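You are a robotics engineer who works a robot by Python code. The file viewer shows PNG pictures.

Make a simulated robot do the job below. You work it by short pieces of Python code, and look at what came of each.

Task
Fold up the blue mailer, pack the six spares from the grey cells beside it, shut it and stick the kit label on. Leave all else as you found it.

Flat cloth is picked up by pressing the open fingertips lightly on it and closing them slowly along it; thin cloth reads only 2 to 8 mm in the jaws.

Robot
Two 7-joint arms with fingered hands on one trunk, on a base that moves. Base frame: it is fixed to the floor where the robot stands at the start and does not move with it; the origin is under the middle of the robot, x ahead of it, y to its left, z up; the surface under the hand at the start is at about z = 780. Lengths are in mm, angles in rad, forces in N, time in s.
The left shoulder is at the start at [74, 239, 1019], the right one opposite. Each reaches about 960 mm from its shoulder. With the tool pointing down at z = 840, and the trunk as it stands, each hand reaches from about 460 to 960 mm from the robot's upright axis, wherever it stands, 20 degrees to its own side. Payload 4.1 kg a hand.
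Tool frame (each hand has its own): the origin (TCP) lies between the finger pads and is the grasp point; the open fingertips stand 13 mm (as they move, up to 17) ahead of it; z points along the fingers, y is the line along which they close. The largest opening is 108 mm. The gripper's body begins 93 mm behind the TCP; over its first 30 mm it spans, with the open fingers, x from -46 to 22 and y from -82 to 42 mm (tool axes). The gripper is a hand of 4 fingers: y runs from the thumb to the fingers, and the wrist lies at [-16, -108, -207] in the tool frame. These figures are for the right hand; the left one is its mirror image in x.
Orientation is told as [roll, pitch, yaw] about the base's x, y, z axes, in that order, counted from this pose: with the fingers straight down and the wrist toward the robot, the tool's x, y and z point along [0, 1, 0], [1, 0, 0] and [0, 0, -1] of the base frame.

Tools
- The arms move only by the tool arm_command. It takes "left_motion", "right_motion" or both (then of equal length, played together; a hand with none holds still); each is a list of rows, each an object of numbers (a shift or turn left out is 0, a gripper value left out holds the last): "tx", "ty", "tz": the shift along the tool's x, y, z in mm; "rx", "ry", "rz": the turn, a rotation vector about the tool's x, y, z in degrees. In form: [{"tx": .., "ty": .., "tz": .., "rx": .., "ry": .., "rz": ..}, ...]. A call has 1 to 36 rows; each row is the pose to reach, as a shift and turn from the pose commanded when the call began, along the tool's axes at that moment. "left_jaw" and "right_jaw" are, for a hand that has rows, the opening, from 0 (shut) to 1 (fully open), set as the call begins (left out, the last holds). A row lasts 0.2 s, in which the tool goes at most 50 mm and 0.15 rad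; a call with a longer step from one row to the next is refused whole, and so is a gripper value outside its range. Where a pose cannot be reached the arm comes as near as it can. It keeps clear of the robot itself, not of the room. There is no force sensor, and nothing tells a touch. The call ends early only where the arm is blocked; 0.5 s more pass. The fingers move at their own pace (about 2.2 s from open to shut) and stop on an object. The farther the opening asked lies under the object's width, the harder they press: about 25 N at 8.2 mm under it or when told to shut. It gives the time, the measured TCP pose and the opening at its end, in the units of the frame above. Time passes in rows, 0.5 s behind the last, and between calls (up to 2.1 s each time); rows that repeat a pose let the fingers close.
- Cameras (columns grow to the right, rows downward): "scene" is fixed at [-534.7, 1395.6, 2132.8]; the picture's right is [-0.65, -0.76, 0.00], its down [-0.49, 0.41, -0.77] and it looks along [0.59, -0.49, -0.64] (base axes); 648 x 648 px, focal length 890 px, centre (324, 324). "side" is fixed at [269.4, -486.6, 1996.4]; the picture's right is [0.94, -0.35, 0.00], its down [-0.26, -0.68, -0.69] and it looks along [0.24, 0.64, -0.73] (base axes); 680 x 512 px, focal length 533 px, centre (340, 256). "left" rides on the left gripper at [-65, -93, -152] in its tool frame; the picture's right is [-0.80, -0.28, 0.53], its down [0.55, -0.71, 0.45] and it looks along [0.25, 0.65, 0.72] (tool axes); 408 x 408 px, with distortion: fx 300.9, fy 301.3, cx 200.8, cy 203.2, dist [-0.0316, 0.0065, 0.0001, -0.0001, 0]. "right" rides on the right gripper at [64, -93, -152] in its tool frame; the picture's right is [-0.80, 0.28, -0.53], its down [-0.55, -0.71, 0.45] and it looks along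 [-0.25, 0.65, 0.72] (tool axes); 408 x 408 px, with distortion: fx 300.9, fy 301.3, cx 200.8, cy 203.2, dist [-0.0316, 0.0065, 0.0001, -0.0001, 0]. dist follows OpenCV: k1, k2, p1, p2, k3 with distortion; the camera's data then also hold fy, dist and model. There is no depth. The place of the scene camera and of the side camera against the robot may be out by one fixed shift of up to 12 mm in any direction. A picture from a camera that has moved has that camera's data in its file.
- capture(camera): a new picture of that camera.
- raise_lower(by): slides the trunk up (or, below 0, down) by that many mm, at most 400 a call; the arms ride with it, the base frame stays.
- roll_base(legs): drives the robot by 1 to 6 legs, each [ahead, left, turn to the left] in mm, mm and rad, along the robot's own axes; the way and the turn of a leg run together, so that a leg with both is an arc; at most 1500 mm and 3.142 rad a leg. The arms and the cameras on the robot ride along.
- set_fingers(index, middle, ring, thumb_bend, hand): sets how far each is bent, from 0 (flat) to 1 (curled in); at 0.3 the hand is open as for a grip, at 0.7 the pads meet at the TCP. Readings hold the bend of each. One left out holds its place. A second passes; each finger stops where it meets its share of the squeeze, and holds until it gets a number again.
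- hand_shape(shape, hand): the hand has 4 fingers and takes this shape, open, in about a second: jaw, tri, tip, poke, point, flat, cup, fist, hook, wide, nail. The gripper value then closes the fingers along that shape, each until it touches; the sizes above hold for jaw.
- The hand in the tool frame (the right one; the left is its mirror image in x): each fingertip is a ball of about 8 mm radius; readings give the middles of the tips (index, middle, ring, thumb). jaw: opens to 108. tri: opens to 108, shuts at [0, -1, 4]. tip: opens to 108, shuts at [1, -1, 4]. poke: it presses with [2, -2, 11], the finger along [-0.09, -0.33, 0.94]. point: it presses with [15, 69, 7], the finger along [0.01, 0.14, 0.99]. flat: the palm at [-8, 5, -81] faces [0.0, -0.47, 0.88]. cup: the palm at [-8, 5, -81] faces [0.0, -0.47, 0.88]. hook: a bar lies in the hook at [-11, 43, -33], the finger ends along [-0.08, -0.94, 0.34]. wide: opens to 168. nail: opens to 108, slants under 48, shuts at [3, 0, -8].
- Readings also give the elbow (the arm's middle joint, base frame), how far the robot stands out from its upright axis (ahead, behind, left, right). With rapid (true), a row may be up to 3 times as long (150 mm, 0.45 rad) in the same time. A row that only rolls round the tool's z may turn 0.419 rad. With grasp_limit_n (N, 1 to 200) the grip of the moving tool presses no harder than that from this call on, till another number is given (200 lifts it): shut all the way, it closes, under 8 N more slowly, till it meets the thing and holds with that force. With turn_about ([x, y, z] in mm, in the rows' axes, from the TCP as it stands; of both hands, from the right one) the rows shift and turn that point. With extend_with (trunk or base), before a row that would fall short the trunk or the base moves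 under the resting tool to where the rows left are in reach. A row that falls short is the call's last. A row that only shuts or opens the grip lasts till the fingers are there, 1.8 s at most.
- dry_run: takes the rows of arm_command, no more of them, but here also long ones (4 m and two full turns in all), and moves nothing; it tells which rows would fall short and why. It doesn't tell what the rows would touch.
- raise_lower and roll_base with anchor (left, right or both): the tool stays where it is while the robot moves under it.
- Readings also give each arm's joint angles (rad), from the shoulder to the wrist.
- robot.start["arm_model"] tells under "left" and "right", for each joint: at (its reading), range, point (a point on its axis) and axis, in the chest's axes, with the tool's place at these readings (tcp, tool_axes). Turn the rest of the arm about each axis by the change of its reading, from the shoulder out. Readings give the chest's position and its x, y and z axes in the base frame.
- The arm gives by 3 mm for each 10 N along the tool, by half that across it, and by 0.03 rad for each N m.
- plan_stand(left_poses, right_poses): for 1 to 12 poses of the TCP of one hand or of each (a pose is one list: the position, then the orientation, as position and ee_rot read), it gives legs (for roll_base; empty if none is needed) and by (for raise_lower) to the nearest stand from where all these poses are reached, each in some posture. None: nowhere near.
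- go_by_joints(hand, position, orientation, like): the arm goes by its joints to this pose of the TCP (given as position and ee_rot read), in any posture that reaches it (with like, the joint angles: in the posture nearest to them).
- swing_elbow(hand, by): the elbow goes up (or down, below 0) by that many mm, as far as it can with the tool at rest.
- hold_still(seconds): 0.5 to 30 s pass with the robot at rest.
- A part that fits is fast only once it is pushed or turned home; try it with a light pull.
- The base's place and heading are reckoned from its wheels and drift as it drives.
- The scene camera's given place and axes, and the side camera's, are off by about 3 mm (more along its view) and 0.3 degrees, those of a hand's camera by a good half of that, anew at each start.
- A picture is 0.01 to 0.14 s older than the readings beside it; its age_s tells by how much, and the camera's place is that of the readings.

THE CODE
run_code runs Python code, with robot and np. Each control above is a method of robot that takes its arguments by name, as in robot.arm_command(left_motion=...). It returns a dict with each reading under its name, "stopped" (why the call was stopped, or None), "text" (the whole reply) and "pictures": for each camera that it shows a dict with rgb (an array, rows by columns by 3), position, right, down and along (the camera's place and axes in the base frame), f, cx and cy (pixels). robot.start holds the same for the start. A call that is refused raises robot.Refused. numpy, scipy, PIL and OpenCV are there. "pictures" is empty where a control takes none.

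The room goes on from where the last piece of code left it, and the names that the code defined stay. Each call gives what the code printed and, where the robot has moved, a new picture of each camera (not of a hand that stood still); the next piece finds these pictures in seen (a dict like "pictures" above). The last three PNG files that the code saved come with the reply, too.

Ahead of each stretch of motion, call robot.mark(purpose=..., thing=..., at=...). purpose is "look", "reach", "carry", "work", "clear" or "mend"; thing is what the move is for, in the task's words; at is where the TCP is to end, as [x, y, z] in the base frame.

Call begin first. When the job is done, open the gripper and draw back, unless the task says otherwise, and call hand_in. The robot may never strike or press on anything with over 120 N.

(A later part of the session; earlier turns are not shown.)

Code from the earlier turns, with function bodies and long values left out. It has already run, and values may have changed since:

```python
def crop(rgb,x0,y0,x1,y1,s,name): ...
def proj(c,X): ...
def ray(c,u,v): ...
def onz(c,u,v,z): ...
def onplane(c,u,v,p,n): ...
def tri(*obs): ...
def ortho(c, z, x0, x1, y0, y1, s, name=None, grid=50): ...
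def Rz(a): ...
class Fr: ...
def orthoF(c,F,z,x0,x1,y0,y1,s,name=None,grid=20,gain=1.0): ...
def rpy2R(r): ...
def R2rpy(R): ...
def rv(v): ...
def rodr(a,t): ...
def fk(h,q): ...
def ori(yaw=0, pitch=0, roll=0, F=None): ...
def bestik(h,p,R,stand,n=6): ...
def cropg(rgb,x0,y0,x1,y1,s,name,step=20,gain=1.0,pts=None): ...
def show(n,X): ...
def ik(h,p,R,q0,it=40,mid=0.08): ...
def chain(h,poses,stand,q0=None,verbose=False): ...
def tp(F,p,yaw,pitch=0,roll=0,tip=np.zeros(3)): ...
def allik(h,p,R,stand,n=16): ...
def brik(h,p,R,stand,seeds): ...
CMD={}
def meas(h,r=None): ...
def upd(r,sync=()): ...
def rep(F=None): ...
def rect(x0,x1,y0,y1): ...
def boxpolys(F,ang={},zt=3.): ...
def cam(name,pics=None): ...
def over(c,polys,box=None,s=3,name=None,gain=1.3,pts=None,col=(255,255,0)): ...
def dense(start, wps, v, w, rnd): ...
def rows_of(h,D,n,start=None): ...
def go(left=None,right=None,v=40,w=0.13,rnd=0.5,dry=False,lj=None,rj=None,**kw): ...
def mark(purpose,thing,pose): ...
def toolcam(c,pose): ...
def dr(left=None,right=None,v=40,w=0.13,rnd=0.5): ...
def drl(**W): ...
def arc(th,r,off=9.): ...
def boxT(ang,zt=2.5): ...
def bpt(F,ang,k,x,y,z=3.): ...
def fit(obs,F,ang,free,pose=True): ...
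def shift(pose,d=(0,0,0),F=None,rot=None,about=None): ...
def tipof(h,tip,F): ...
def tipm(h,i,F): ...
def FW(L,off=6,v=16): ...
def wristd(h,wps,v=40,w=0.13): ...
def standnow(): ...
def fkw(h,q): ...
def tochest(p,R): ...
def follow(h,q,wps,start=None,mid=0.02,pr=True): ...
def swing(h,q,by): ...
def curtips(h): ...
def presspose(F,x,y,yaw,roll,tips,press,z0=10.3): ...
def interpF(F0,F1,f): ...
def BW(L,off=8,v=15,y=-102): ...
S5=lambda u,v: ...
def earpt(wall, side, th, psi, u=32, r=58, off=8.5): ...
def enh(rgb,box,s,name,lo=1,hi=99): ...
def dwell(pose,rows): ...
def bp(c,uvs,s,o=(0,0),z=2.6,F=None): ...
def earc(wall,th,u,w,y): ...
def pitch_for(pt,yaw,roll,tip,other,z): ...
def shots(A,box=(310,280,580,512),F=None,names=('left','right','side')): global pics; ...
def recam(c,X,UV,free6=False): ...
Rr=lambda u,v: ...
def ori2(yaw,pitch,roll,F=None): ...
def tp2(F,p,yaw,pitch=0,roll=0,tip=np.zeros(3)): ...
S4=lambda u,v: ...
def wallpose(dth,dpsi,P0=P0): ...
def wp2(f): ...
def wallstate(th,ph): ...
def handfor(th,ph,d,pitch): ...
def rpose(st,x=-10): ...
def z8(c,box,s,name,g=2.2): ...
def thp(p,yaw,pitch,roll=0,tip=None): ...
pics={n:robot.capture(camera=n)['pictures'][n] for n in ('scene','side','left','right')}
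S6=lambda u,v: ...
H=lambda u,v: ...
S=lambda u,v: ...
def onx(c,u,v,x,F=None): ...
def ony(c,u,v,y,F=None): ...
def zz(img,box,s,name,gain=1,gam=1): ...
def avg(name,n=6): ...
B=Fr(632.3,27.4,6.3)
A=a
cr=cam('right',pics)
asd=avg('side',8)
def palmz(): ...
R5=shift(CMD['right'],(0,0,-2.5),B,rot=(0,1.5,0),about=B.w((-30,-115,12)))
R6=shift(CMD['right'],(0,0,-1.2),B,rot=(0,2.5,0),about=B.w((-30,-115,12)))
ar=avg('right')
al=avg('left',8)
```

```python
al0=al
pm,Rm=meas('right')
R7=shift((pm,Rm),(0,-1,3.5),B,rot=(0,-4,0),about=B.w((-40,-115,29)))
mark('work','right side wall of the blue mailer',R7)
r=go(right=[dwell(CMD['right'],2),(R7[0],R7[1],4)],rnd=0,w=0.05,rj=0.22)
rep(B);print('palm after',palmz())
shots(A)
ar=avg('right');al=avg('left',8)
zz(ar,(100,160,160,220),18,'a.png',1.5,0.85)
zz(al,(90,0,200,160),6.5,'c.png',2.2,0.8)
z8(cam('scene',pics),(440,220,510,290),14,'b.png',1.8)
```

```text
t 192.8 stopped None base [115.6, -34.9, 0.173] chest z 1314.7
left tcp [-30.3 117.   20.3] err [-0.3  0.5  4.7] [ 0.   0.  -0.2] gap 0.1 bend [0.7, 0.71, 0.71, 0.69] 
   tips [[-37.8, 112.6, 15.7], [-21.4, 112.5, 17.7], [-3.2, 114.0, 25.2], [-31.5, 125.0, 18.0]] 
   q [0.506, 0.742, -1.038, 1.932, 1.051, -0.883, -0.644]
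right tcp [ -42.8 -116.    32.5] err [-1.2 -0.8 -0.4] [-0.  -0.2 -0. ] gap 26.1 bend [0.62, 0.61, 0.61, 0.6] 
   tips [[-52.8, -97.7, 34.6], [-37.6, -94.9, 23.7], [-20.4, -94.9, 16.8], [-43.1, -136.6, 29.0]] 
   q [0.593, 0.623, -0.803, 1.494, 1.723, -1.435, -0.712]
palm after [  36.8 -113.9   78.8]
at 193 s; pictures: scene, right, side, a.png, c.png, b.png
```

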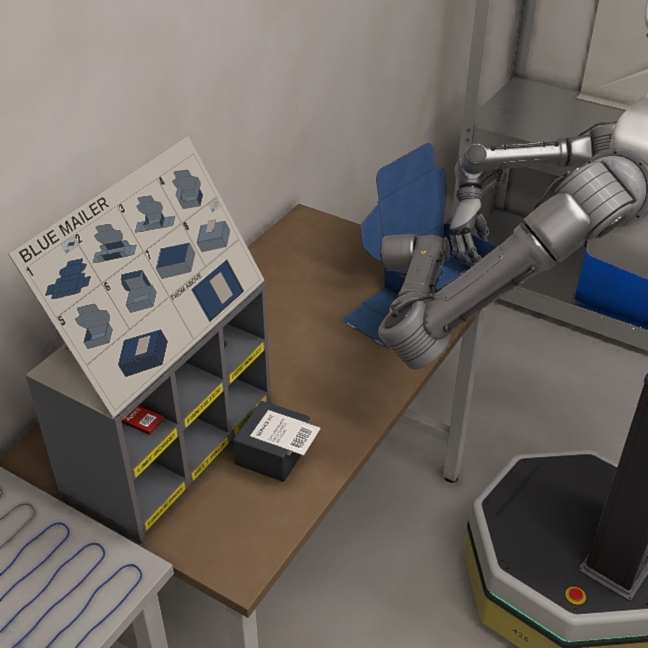

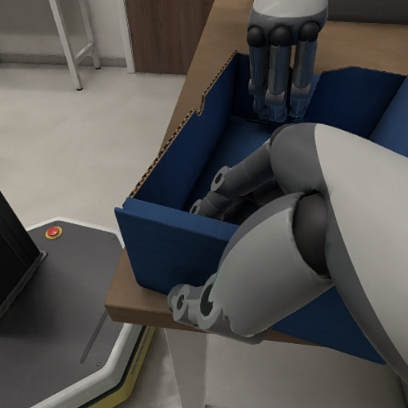

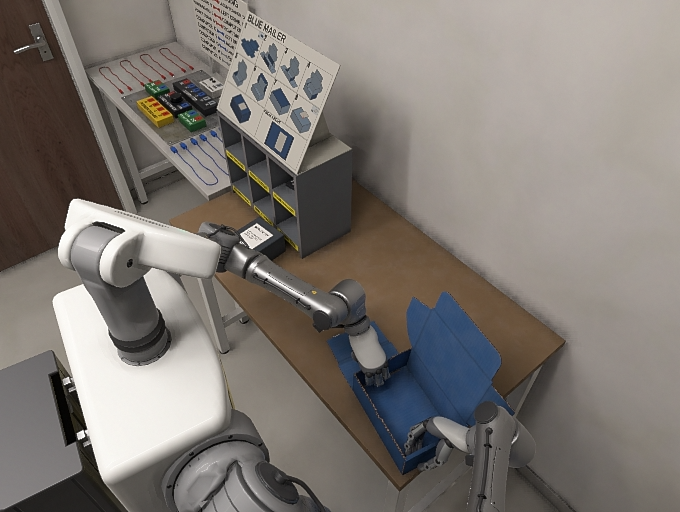

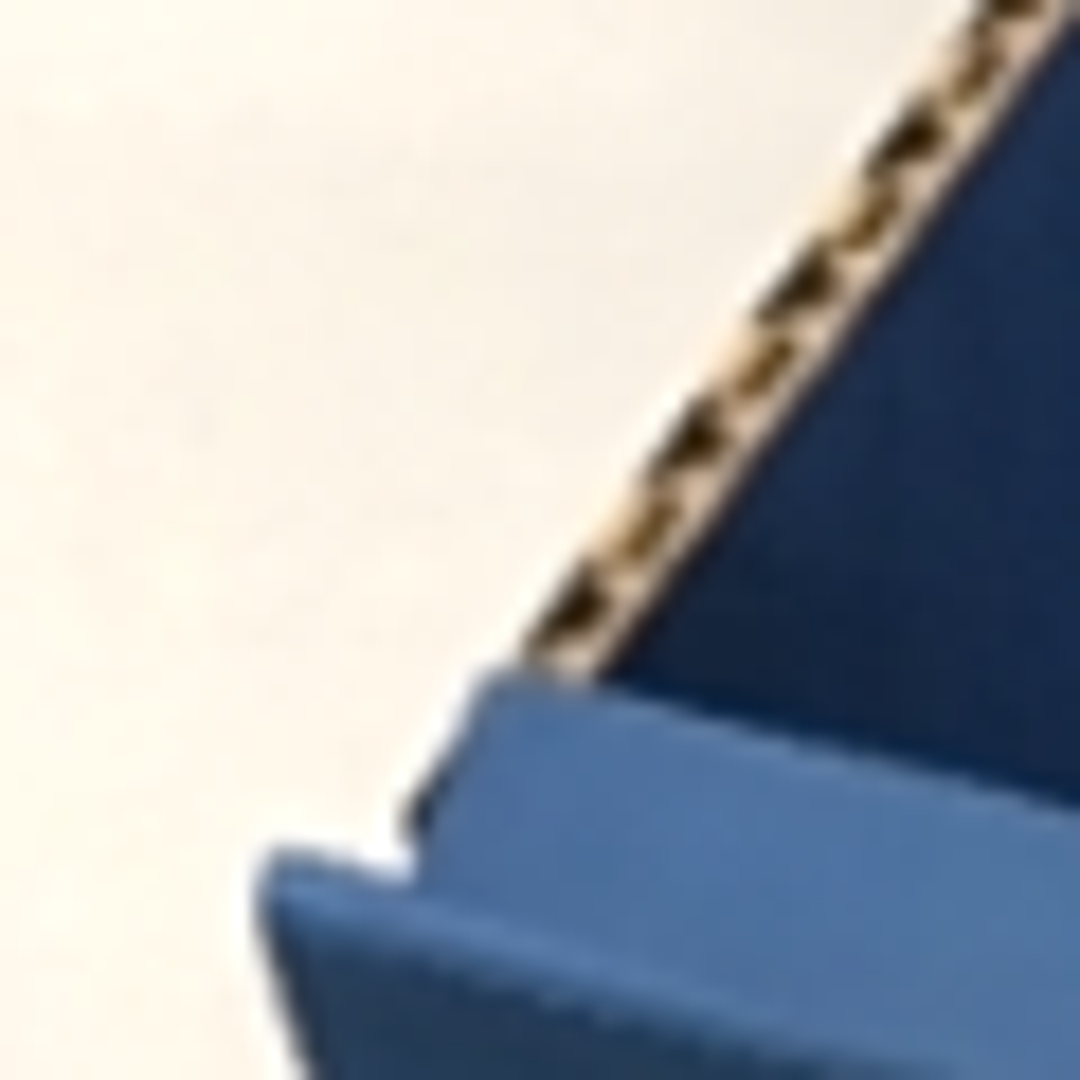

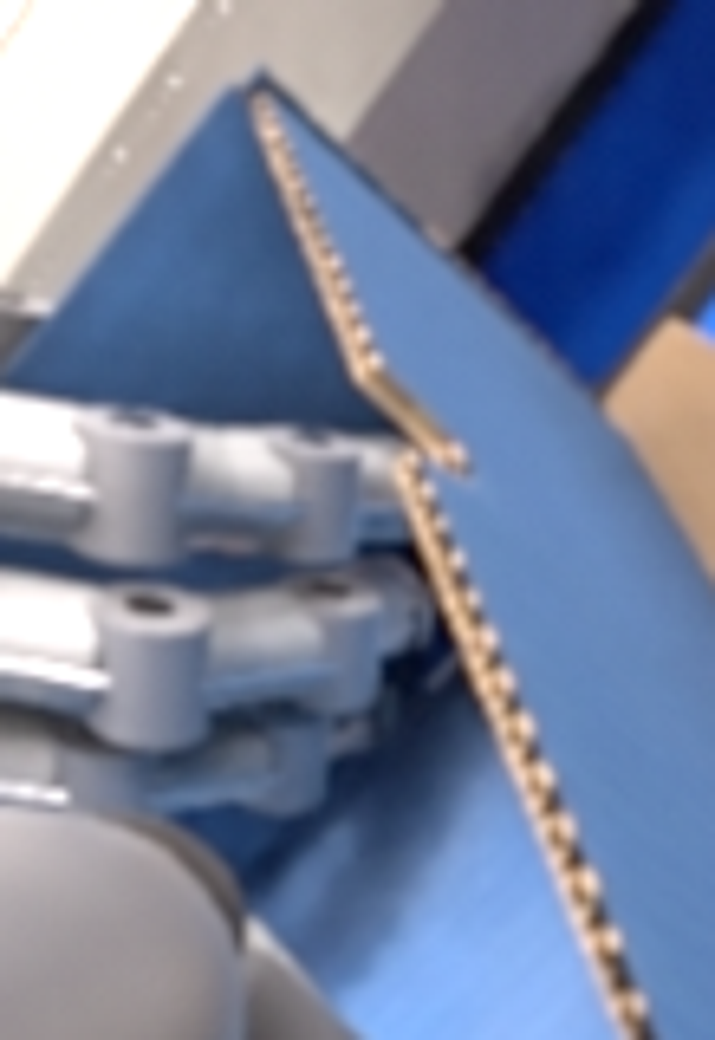

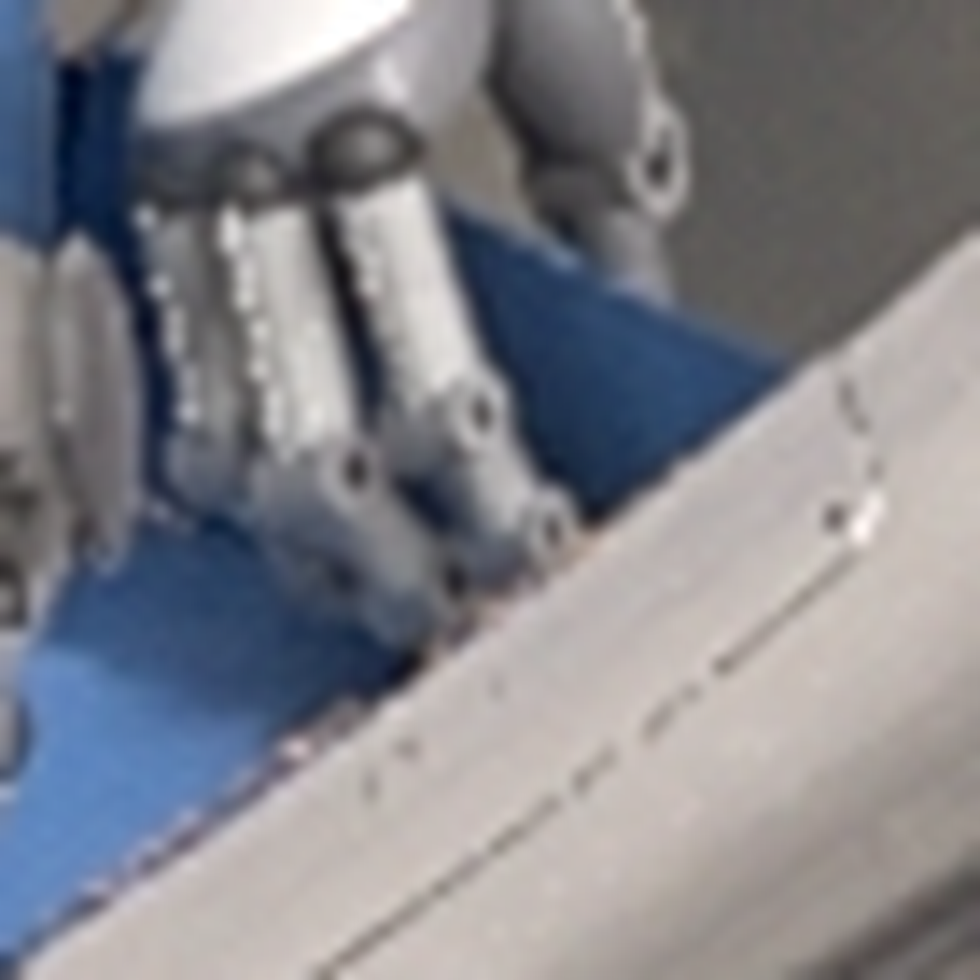

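```python
shots(A)
```

```text
at 193 s; pictures: a.png, b.png, c.png
```

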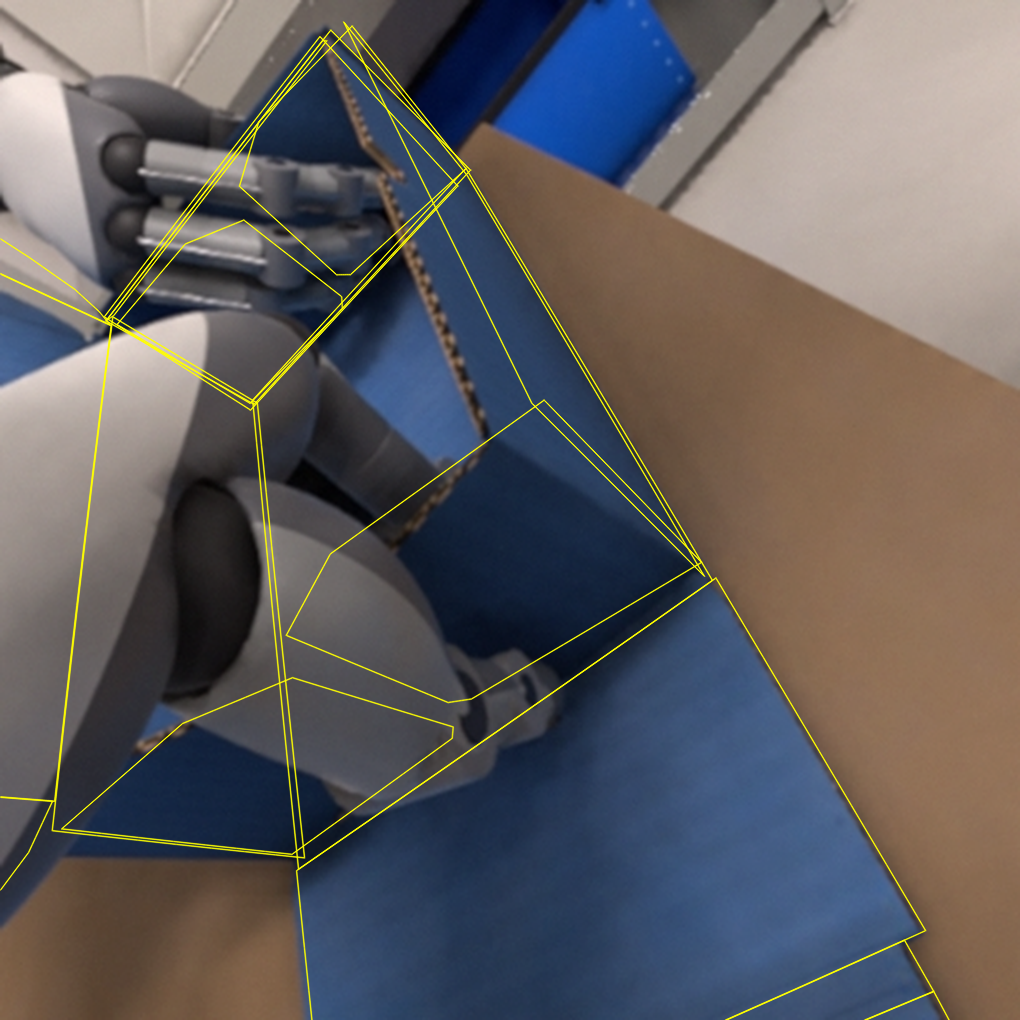

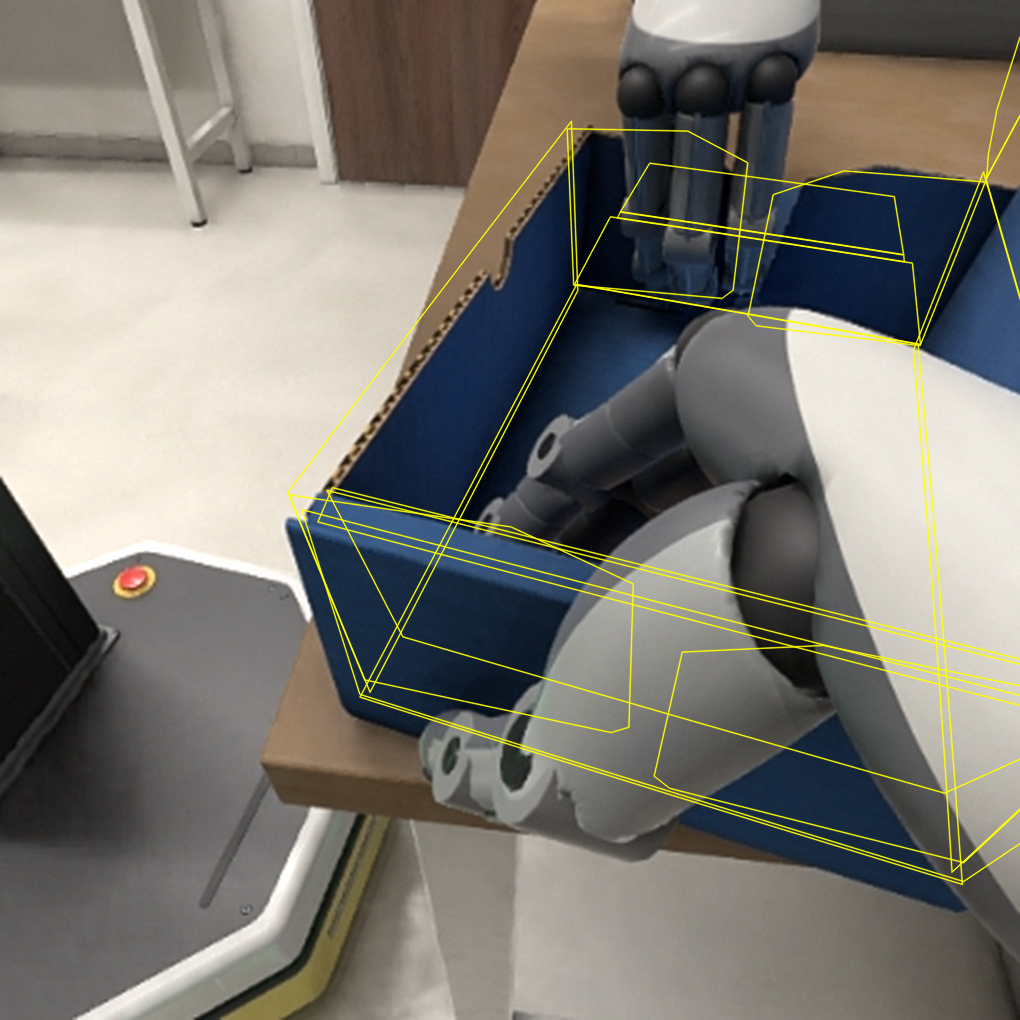

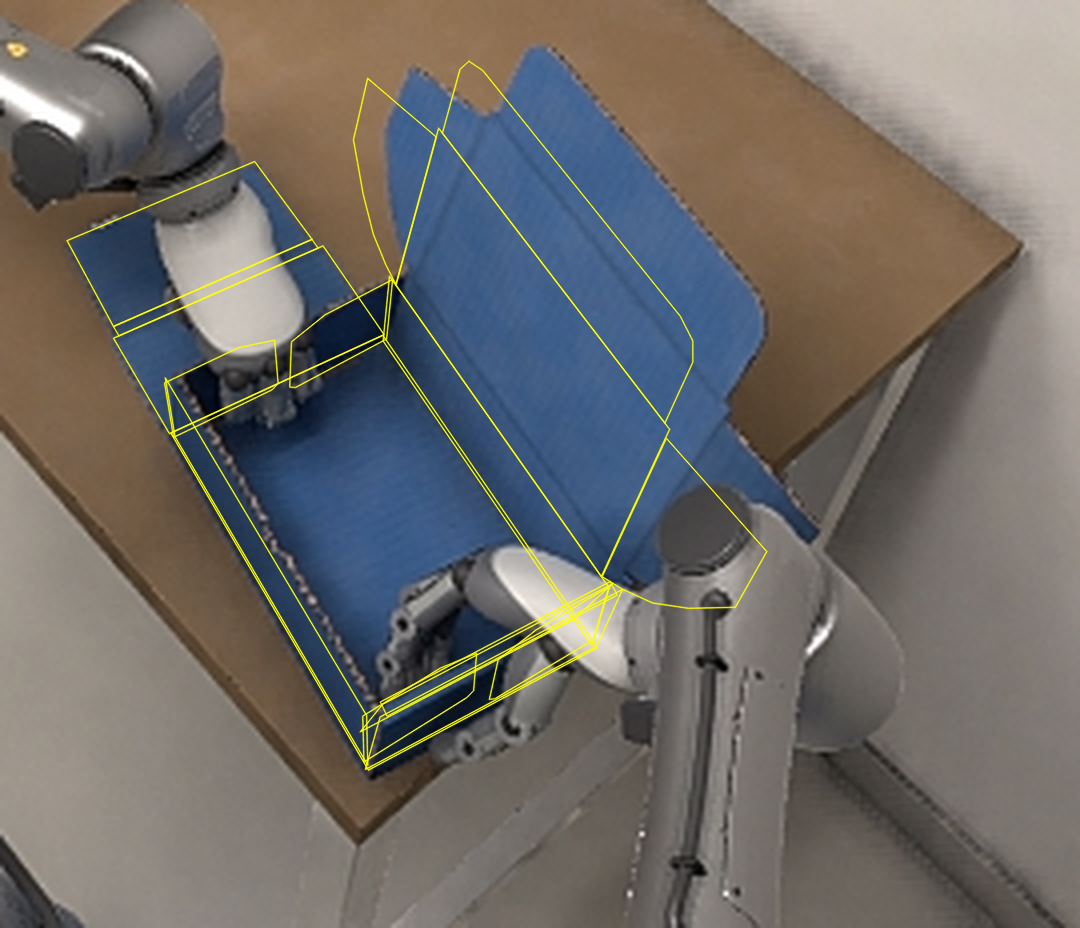

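```python
A.update(front=91,back=87.5,lid=-11)
R8=tp2(B,(-43,-117,34.5),90,7,38.5)
print([B.l(R8[0]+R8[1]@np.array(q)).round(1).tolist() for q in [(-28,13,0),(-40,0,-83),(9,13,4),(1,-14,3),(-30,25,-72)]])
go(right=[R8],dry=True)
print((B.R.T@meas('right')[1]).round(2)); print((B.R.T@R8[1]).round(2))
La=(meas('left')[0],CMD['left'][1])
Rb=ori2(-77,0,10,B); print((B.R.T@Rb).round(2))
Lb=(B.w((-15,116,31)),CMD['left'][1])
Lc=(B.w((30,108,33)),Rb)
Ld=shift(Lc,(0,0,-6),B,rot=(0,-6,0),about=B.w((79,117,1.3)))
print(B.l(Ld[0]),(B.R.T@Ld[1]).round(2))
go(left=[La,Lb,Lc,Ld],dry=True)
```

```text
[[-20.1, -104.1, 18.3], [39.6, -127.1, 74.1], [-51.5, -103.6, 38.2], [-46.7, -130.5, 31.5], [26.9, -101.0, 74.1]]
rows 4 every row is in reach
right fingertips at the last pose, as now bent (base frame): [[592.0, -76.0, 819.0], [607.0, -73.0, 807.0], [623.0, -72.0, 799.0], [602.0, -115.0, 809.0]]
[[-0.83 -0.04 -0.56]
 [-0.05  1.   -0.  ]
 [ 0.56  0.02 -0.83]]
[[-0.78  0.08 -0.62]
 [ 0.    0.99  0.12]
 [ 0.62  0.1  -0.78]]
[[ 0.96  0.22  0.17]
 [ 0.22 -0.97  0.04]
 [ 0.17  0.   -0.98]]
[ 26.95487484 108.          21.70444938] [[ 0.94  0.22  0.27]
 [ 0.22 -0.97  0.04]
 [ 0.27  0.02 -0.96]]
rows 6 every row is in reach
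left fingertips at the last pose, as now bent (base frame): [[641.0, 131.0, 795.0], [657.0, 136.0, 800.0], [672.0, 143.0, 810.0], [643.0, 145.0, 799.0]]
at 193 s; pictures: scene, side
```

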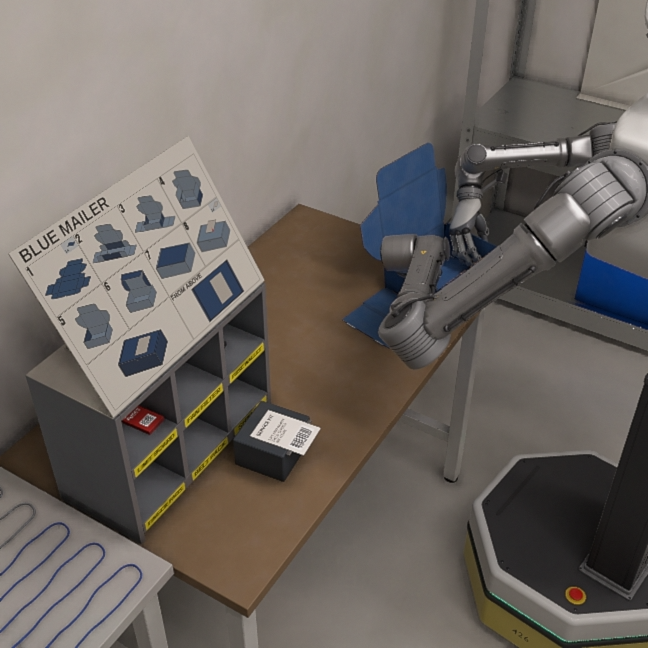

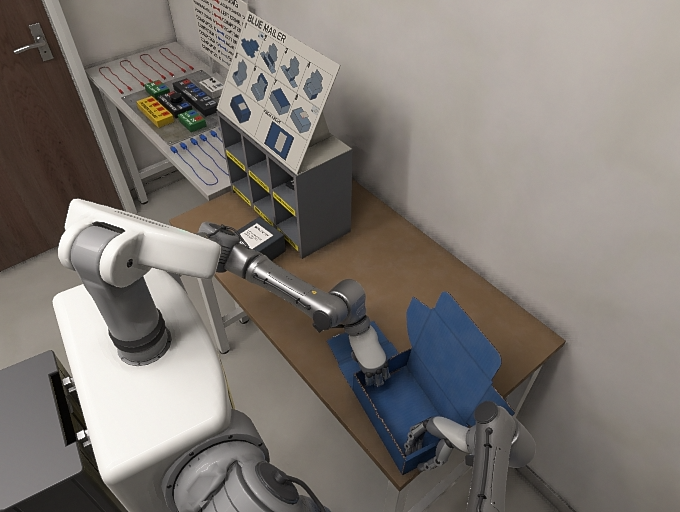

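```python
R8=tp2(B,(-43,-117.5,37.5),90,5,38)
mark('mend','right side wall of the blue mailer',R8)
r=go(right=[(R8[0],R8[1],3),dwell(R8,2)],rj=0,grasp_limit_n=8,rnd=0,w=0.05)
rep(B);print(palmz())
La=(meas('left')[0]+[0,0,1],CMD['left'][1])
mark('reach','back ear of the blue mailer',Lc)
r=go(left=[(La[0],La[1],2.2),(Lb[0],Lb[1],10),(Lc[0],Lc[1],20)],lj=0.4)
rep(B)
shots(A)
```

```text
t 194.3 stopped None base [115.6, -34.8, 0.173] chest z 1314.8
left tcp [-30.3 116.9  20.1] err [-0.3  0.4  4.5] [ 0.  -0.1 -0.2] gap 0.1 bend [0.7, 0.71, 0.71, 0.69] 
   tips [[-39.1, 110.4, 15.4], [-20.0, 112.1, 17.6], [-3.3, 111.9, 24.9], [-31.4, 124.9, 17.8]] 
   q [0.504, 0.742, -1.038, 1.932, 1.049, -0.881, -0.644]
right tcp [ -43.  -119.6   36.4] err [ 0.  -2.1 -1.1] [0.1 0.  0. ] gap 19.3 bend [0.67, 0.65, 0.62, 0.63] 
   tips [[-50.2, -106.8, 40.0], [-36.9, -103.1, 28.4], [-20.3, -101.6, 20.7], [-44.3, -133.0, 34.1]] 
   q [0.562, 0.632, -0.754, 1.468, 1.789, -1.422, -0.693]
[  39.5 -126.9   76.8]
t 198.0 stopped None base [115.6, -34.8, 0.173] chest z 1314.6
left tcp [ 29.1 106.5  32.6] err [-0.9 -1.5 -0.4] [-0.  -0.2  0.1] gap 44.1 bend [0.55, 0.54, 0.54, 0.53] 
   tips [[27.2, 76.5, 27.2], [45.7, 80.1, 30.2], [63.0, 83.6, 38.1], [24.6, 136.1, 31.2]] 
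   q [0.517, 0.651, -0.977, 1.854, 0.855, -0.901, -0.41]
right tcp [ -42.5 -119.3   36.3] err [ 0.5 -1.8 -1.2] [0.1 0.  0. ] gap 9.8 bend [0.68, 0.68, 0.68, 0.67] 
   tips [[-51.2, -108.9, 39.1], [-35.7, -107.8, 28.4], [-20.5, -108.2, 20.2], [-45.3, -130.1, 35.0]] 
   q [0.562, 0.632, -0.754, 1.47, 1.789, -1.422, -0.691]
at 198 s; pictures: scene, right, left, side, a.png, b.png, c.png
```

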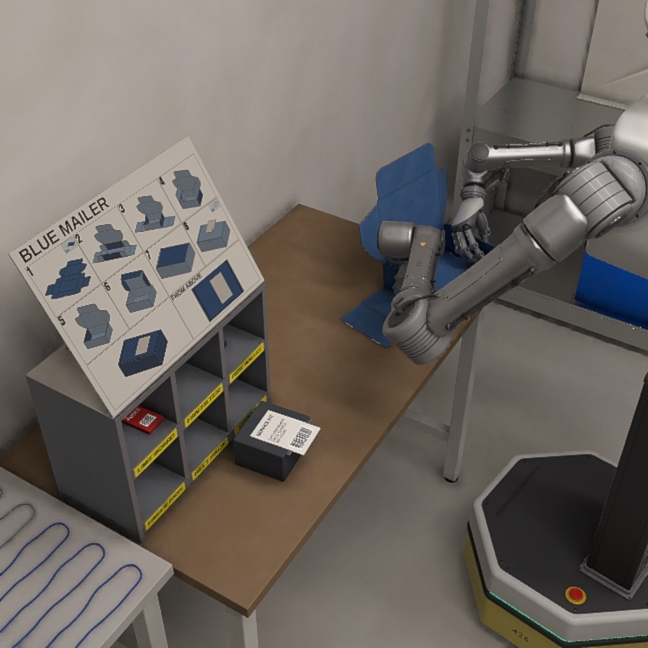

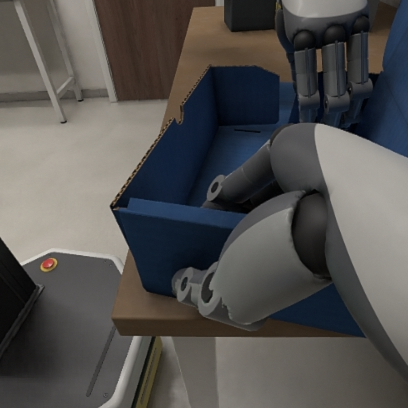

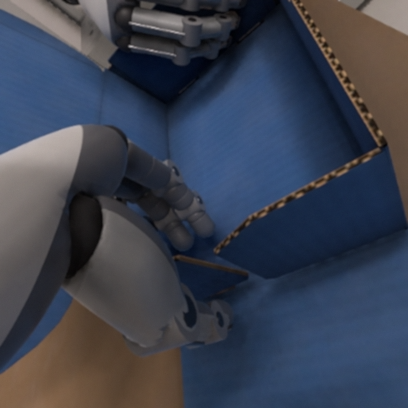

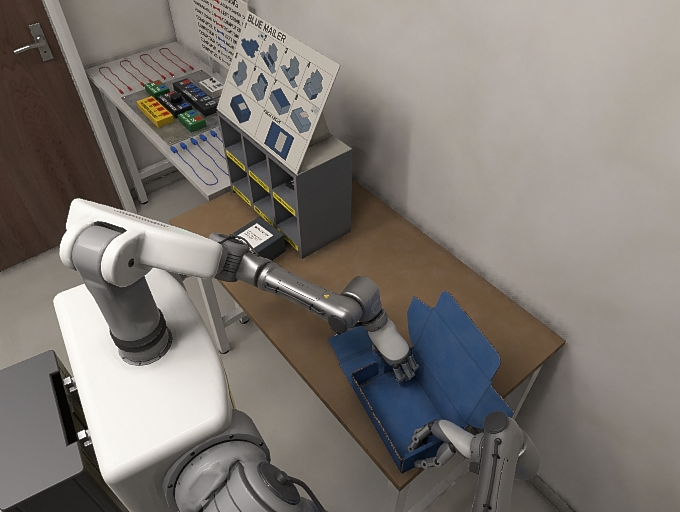

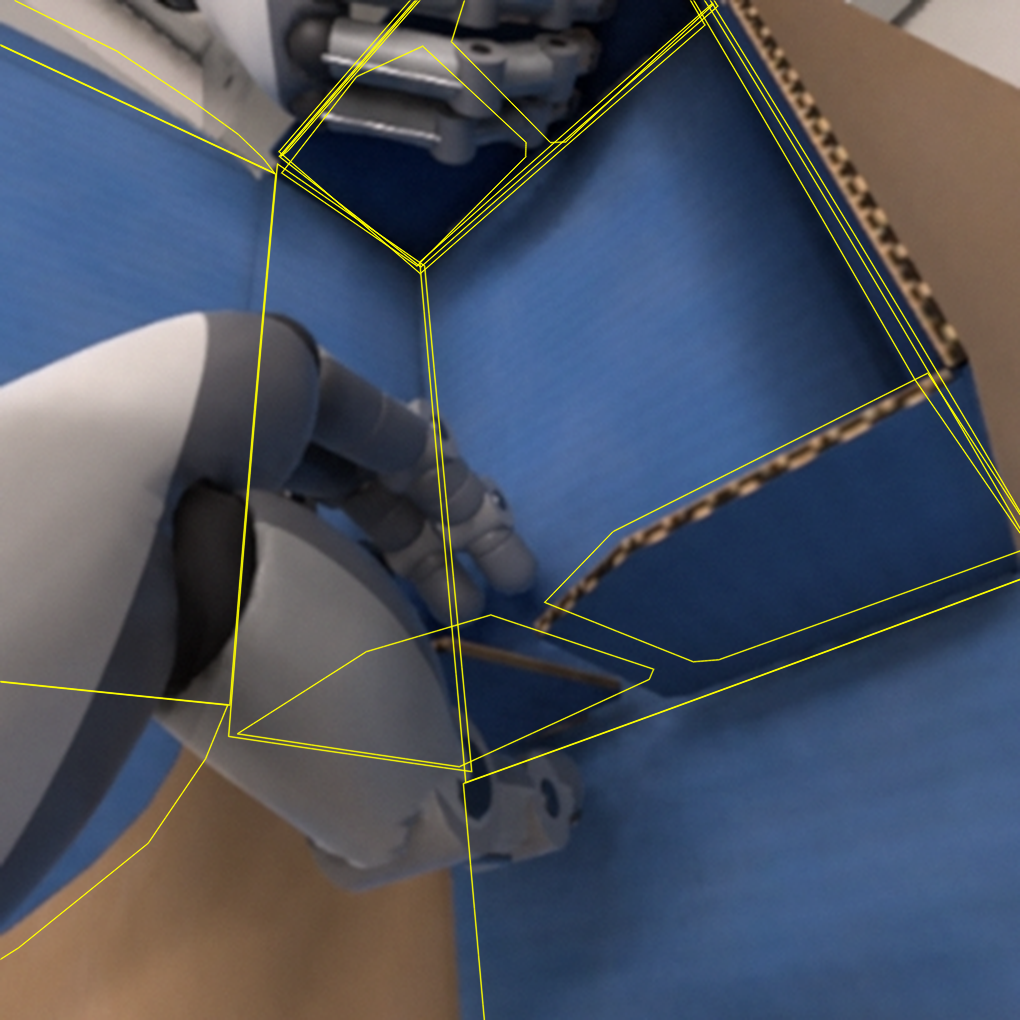

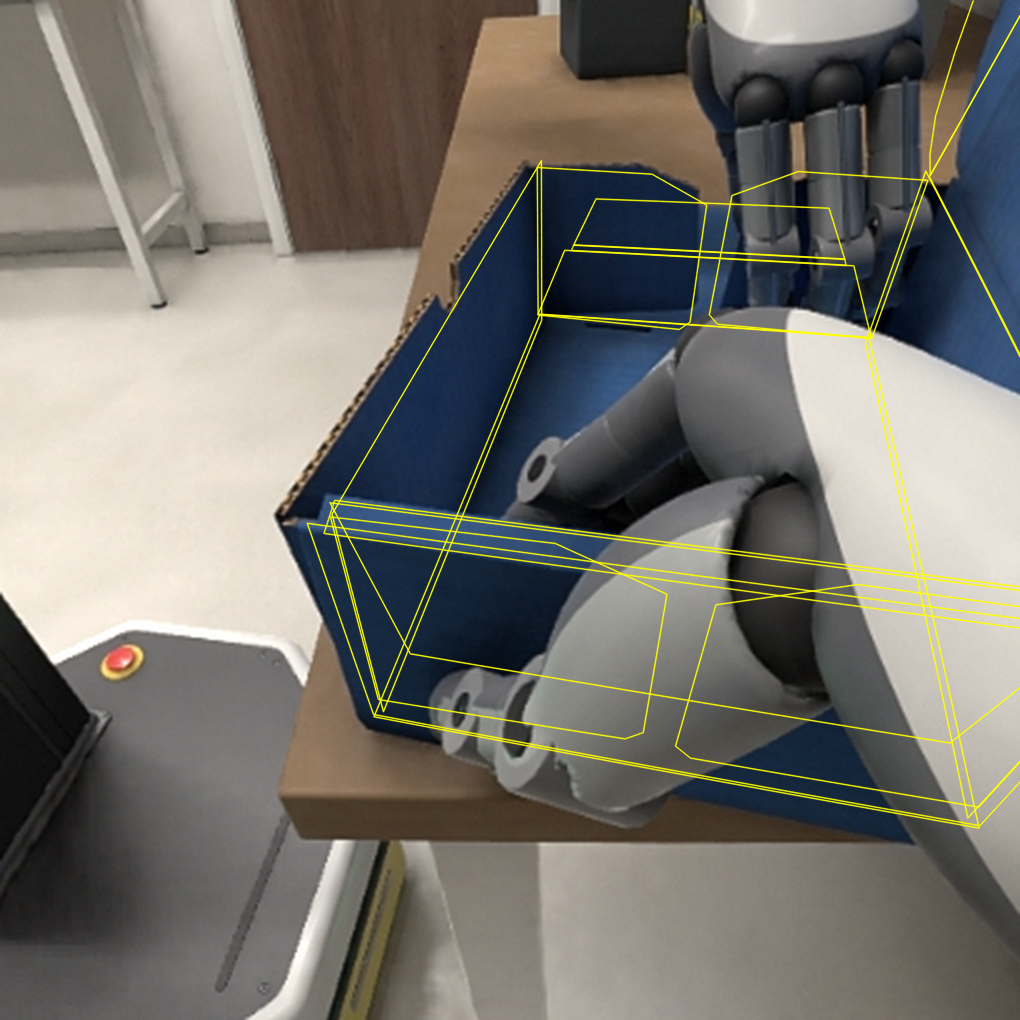

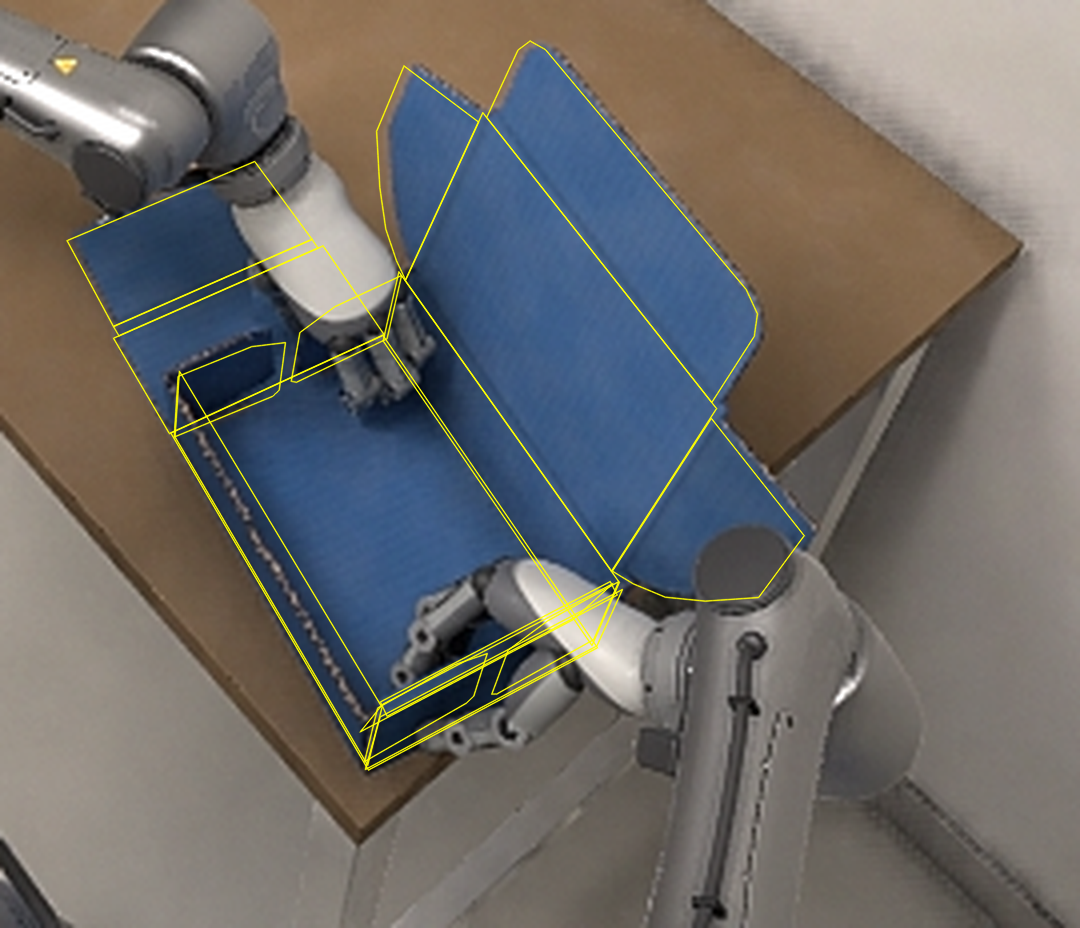

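```python
Lc=(B.w((32,110,33)),ori2(-80,0,10,B))
Ld=shift(Lc,(0,0,-7),B,rot=(0,-6.5,0),about=B.w((79,117,1.3)))
print(B.l(Ld[0]))
mark('work','back wall of the blue mailer',Ld)
r=go(left=[(Lc[0],Lc[1],3),dwell(Lc,4),(Ld[0],Ld[1],3)],lj=0,rnd=0,w=0.04)
rep(B)
shots(A)
al=avg('left',8)
zz(al,(90,0,290,140),5.5,'c.png',2.0,0.85)
```

```text
[ 28.71358091 110.          20.47567678]
t 200.5 stopped None base [115.6, -34.8, 0.173] chest z 1314.7
left tcp [ 27.5 109.1  21.2] err [-1.2 -0.9  0.7] [-0.  -0.2 -0.3] gap 3.6 bend [0.72, 0.71, 0.7, 0.66] 
   tips [[23.4, 104.5, 18.2], [38.1, 105.7, 20.3], [55.2, 106.6, 29.2], [26.6, 119.7, 19.3]] 
   q [0.468, 0.658, -0.995, 1.859, 0.768, -0.813, -0.492]
right tcp [ -42.6 -119.4   36.5] err [ 0.4 -1.9 -1. ] [0.2 0.  0. ] gap 6.4 bend [0.68, 0.69, 0.68, 0.68] 
   tips [[-51.3, -108.7, 38.7], [-37.6, -109.3, 29.1], [-20.5, -108.2, 20.4], [-45.8, -130.1, 34.0]] 
   q [0.564, 0.63, -0.754, 1.466, 1.791, -1.424, -0.693]
at 201 s; pictures: scene, right, left, side, a.png, b.png, c.png
```

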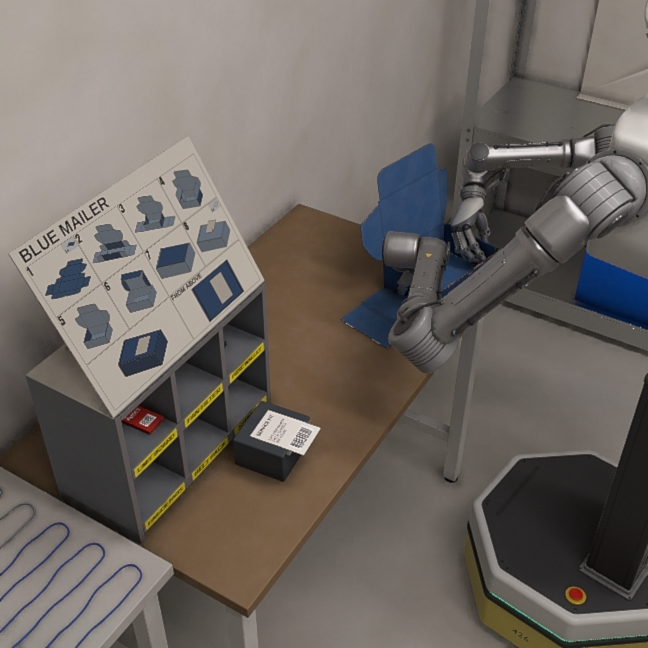

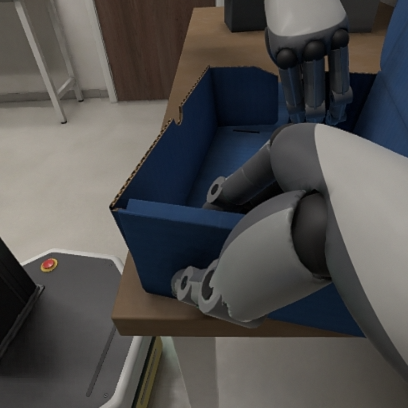

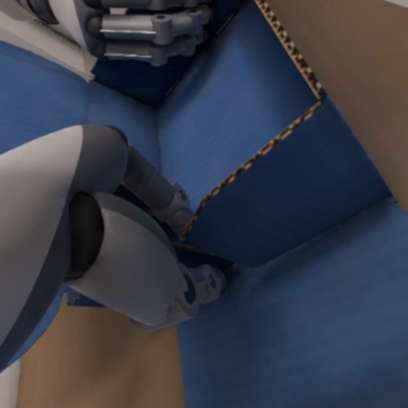

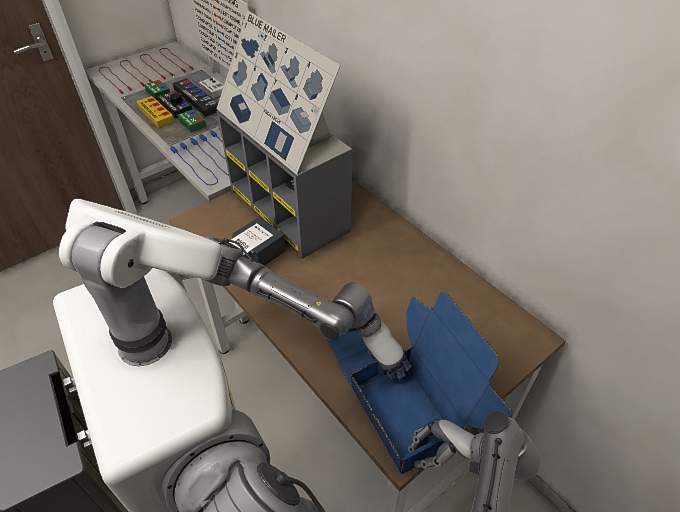

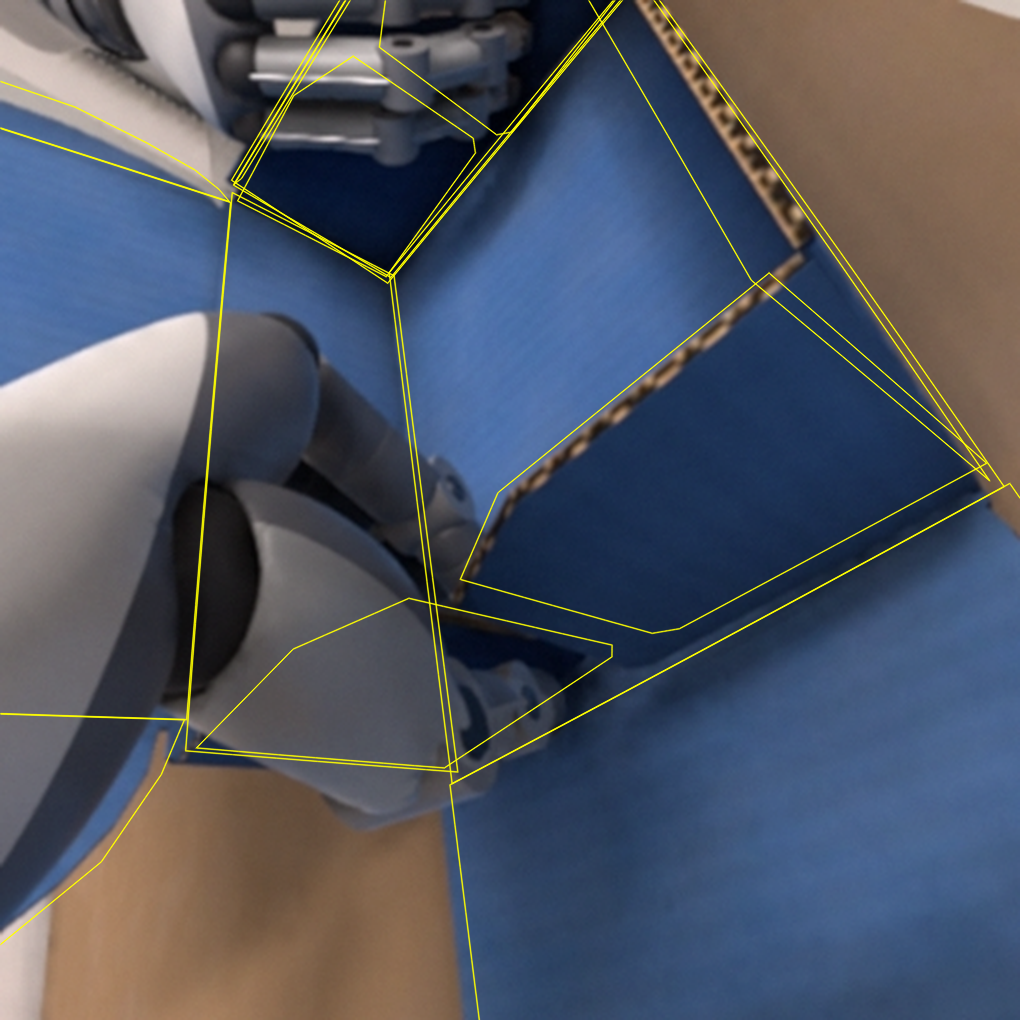

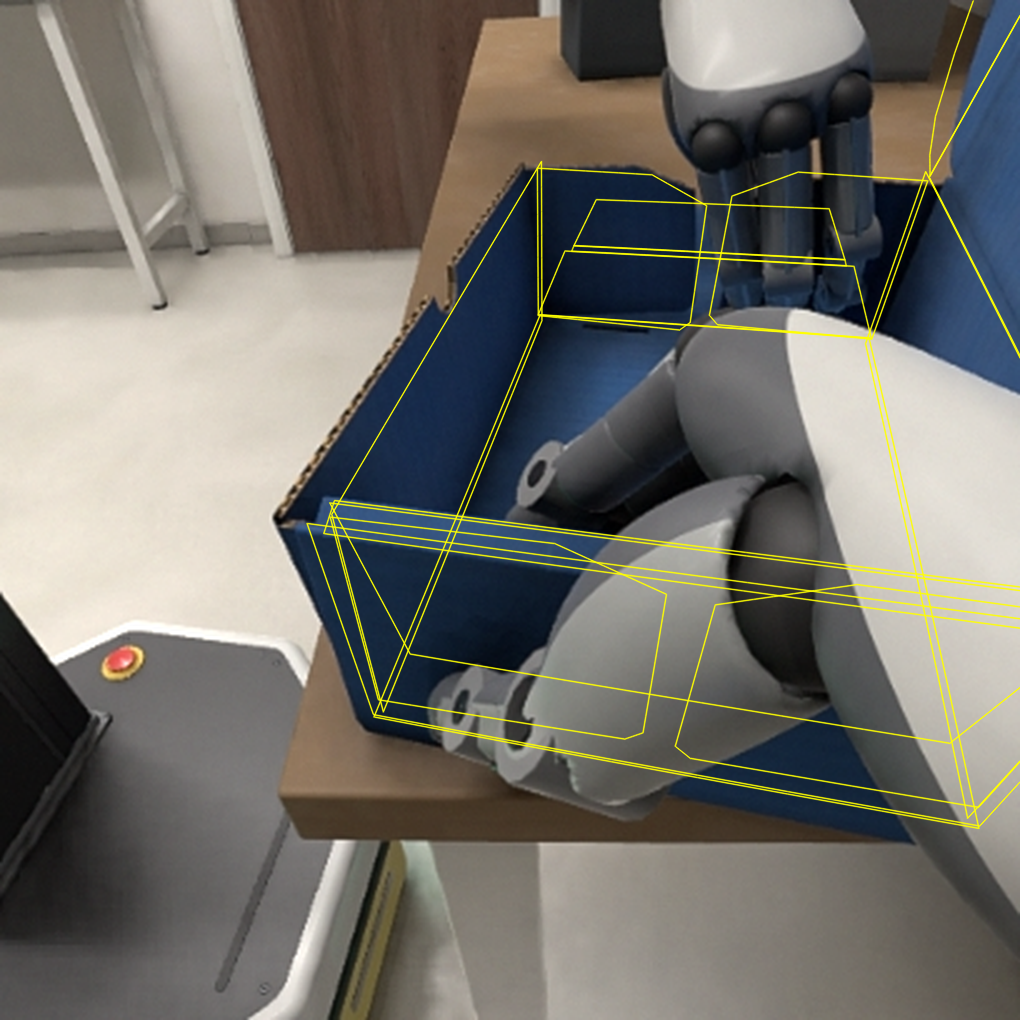

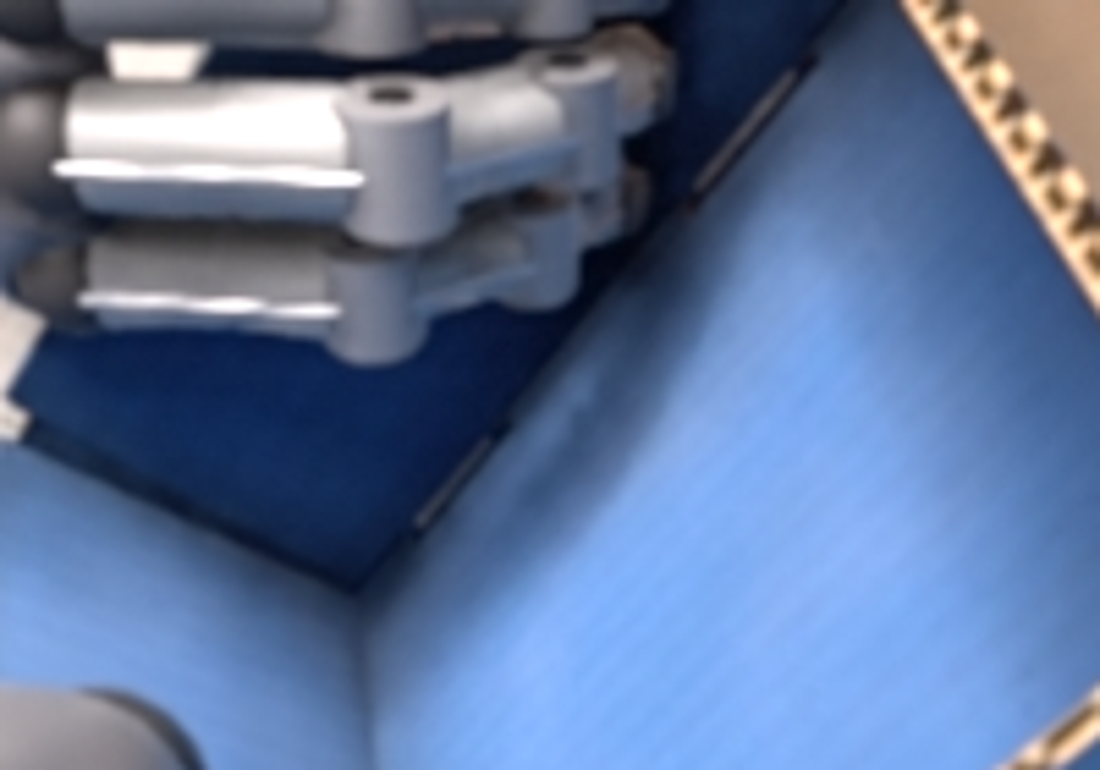

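```python
al0=al
Le=shift(CMD['left'],(-1.5,0,-7),B,rot=(0,-2,0),about=B.w((79,117,1.3)))
mark('work','back wall of the blue mailer',Le)
r=go(left=[dwell(CMD['left'],1),(Le[0],Le[1],3)],lj=0,rnd=0,w=0.04,grasp_limit_n=200)
rep(B)
shots(A)
al=avg('left',8)
zz(al,(80,0,280,140),5.5,'c.png',2.0,0.85)
```

```text
t 202.1 stopped None base [115.6, -34.8, 0.173] chest z 1313.5
left tcp [ 25.1 107.2  17.5] err [-1.5 -2.8  5.8] [ 0.1 -0.4 -0.3] gap 2.6 bend [0.72, 0.71, 0.71, 0.66] 
   tips [[20.3, 104.4, 12.9], [34.9, 104.8, 17.5], [51.9, 106.0, 27.5], [22.7, 117.8, 15.0]] 
   q [0.44, 0.648, -0.995, 1.857, 0.709, -0.785, -0.496]
right tcp [ -42.5 -119.3   36.5] err [ 0.5 -1.8 -1. ] [0.2 0.  0. ] gap 5.8 bend [0.68, 0.68, 0.68, 0.68] 
   tips [[-51.3, -108.6, 38.7], [-36.6, -107.4, 28.7], [-20.5, -108.1, 20.4], [-45.8, -130.0, 34.0]] 
   q [0.564, 0.63, -0.756, 1.464, 1.791, -1.424, -0.693]
at 202 s; pictures: scene, left, side, a.png, b.png, c.png
```

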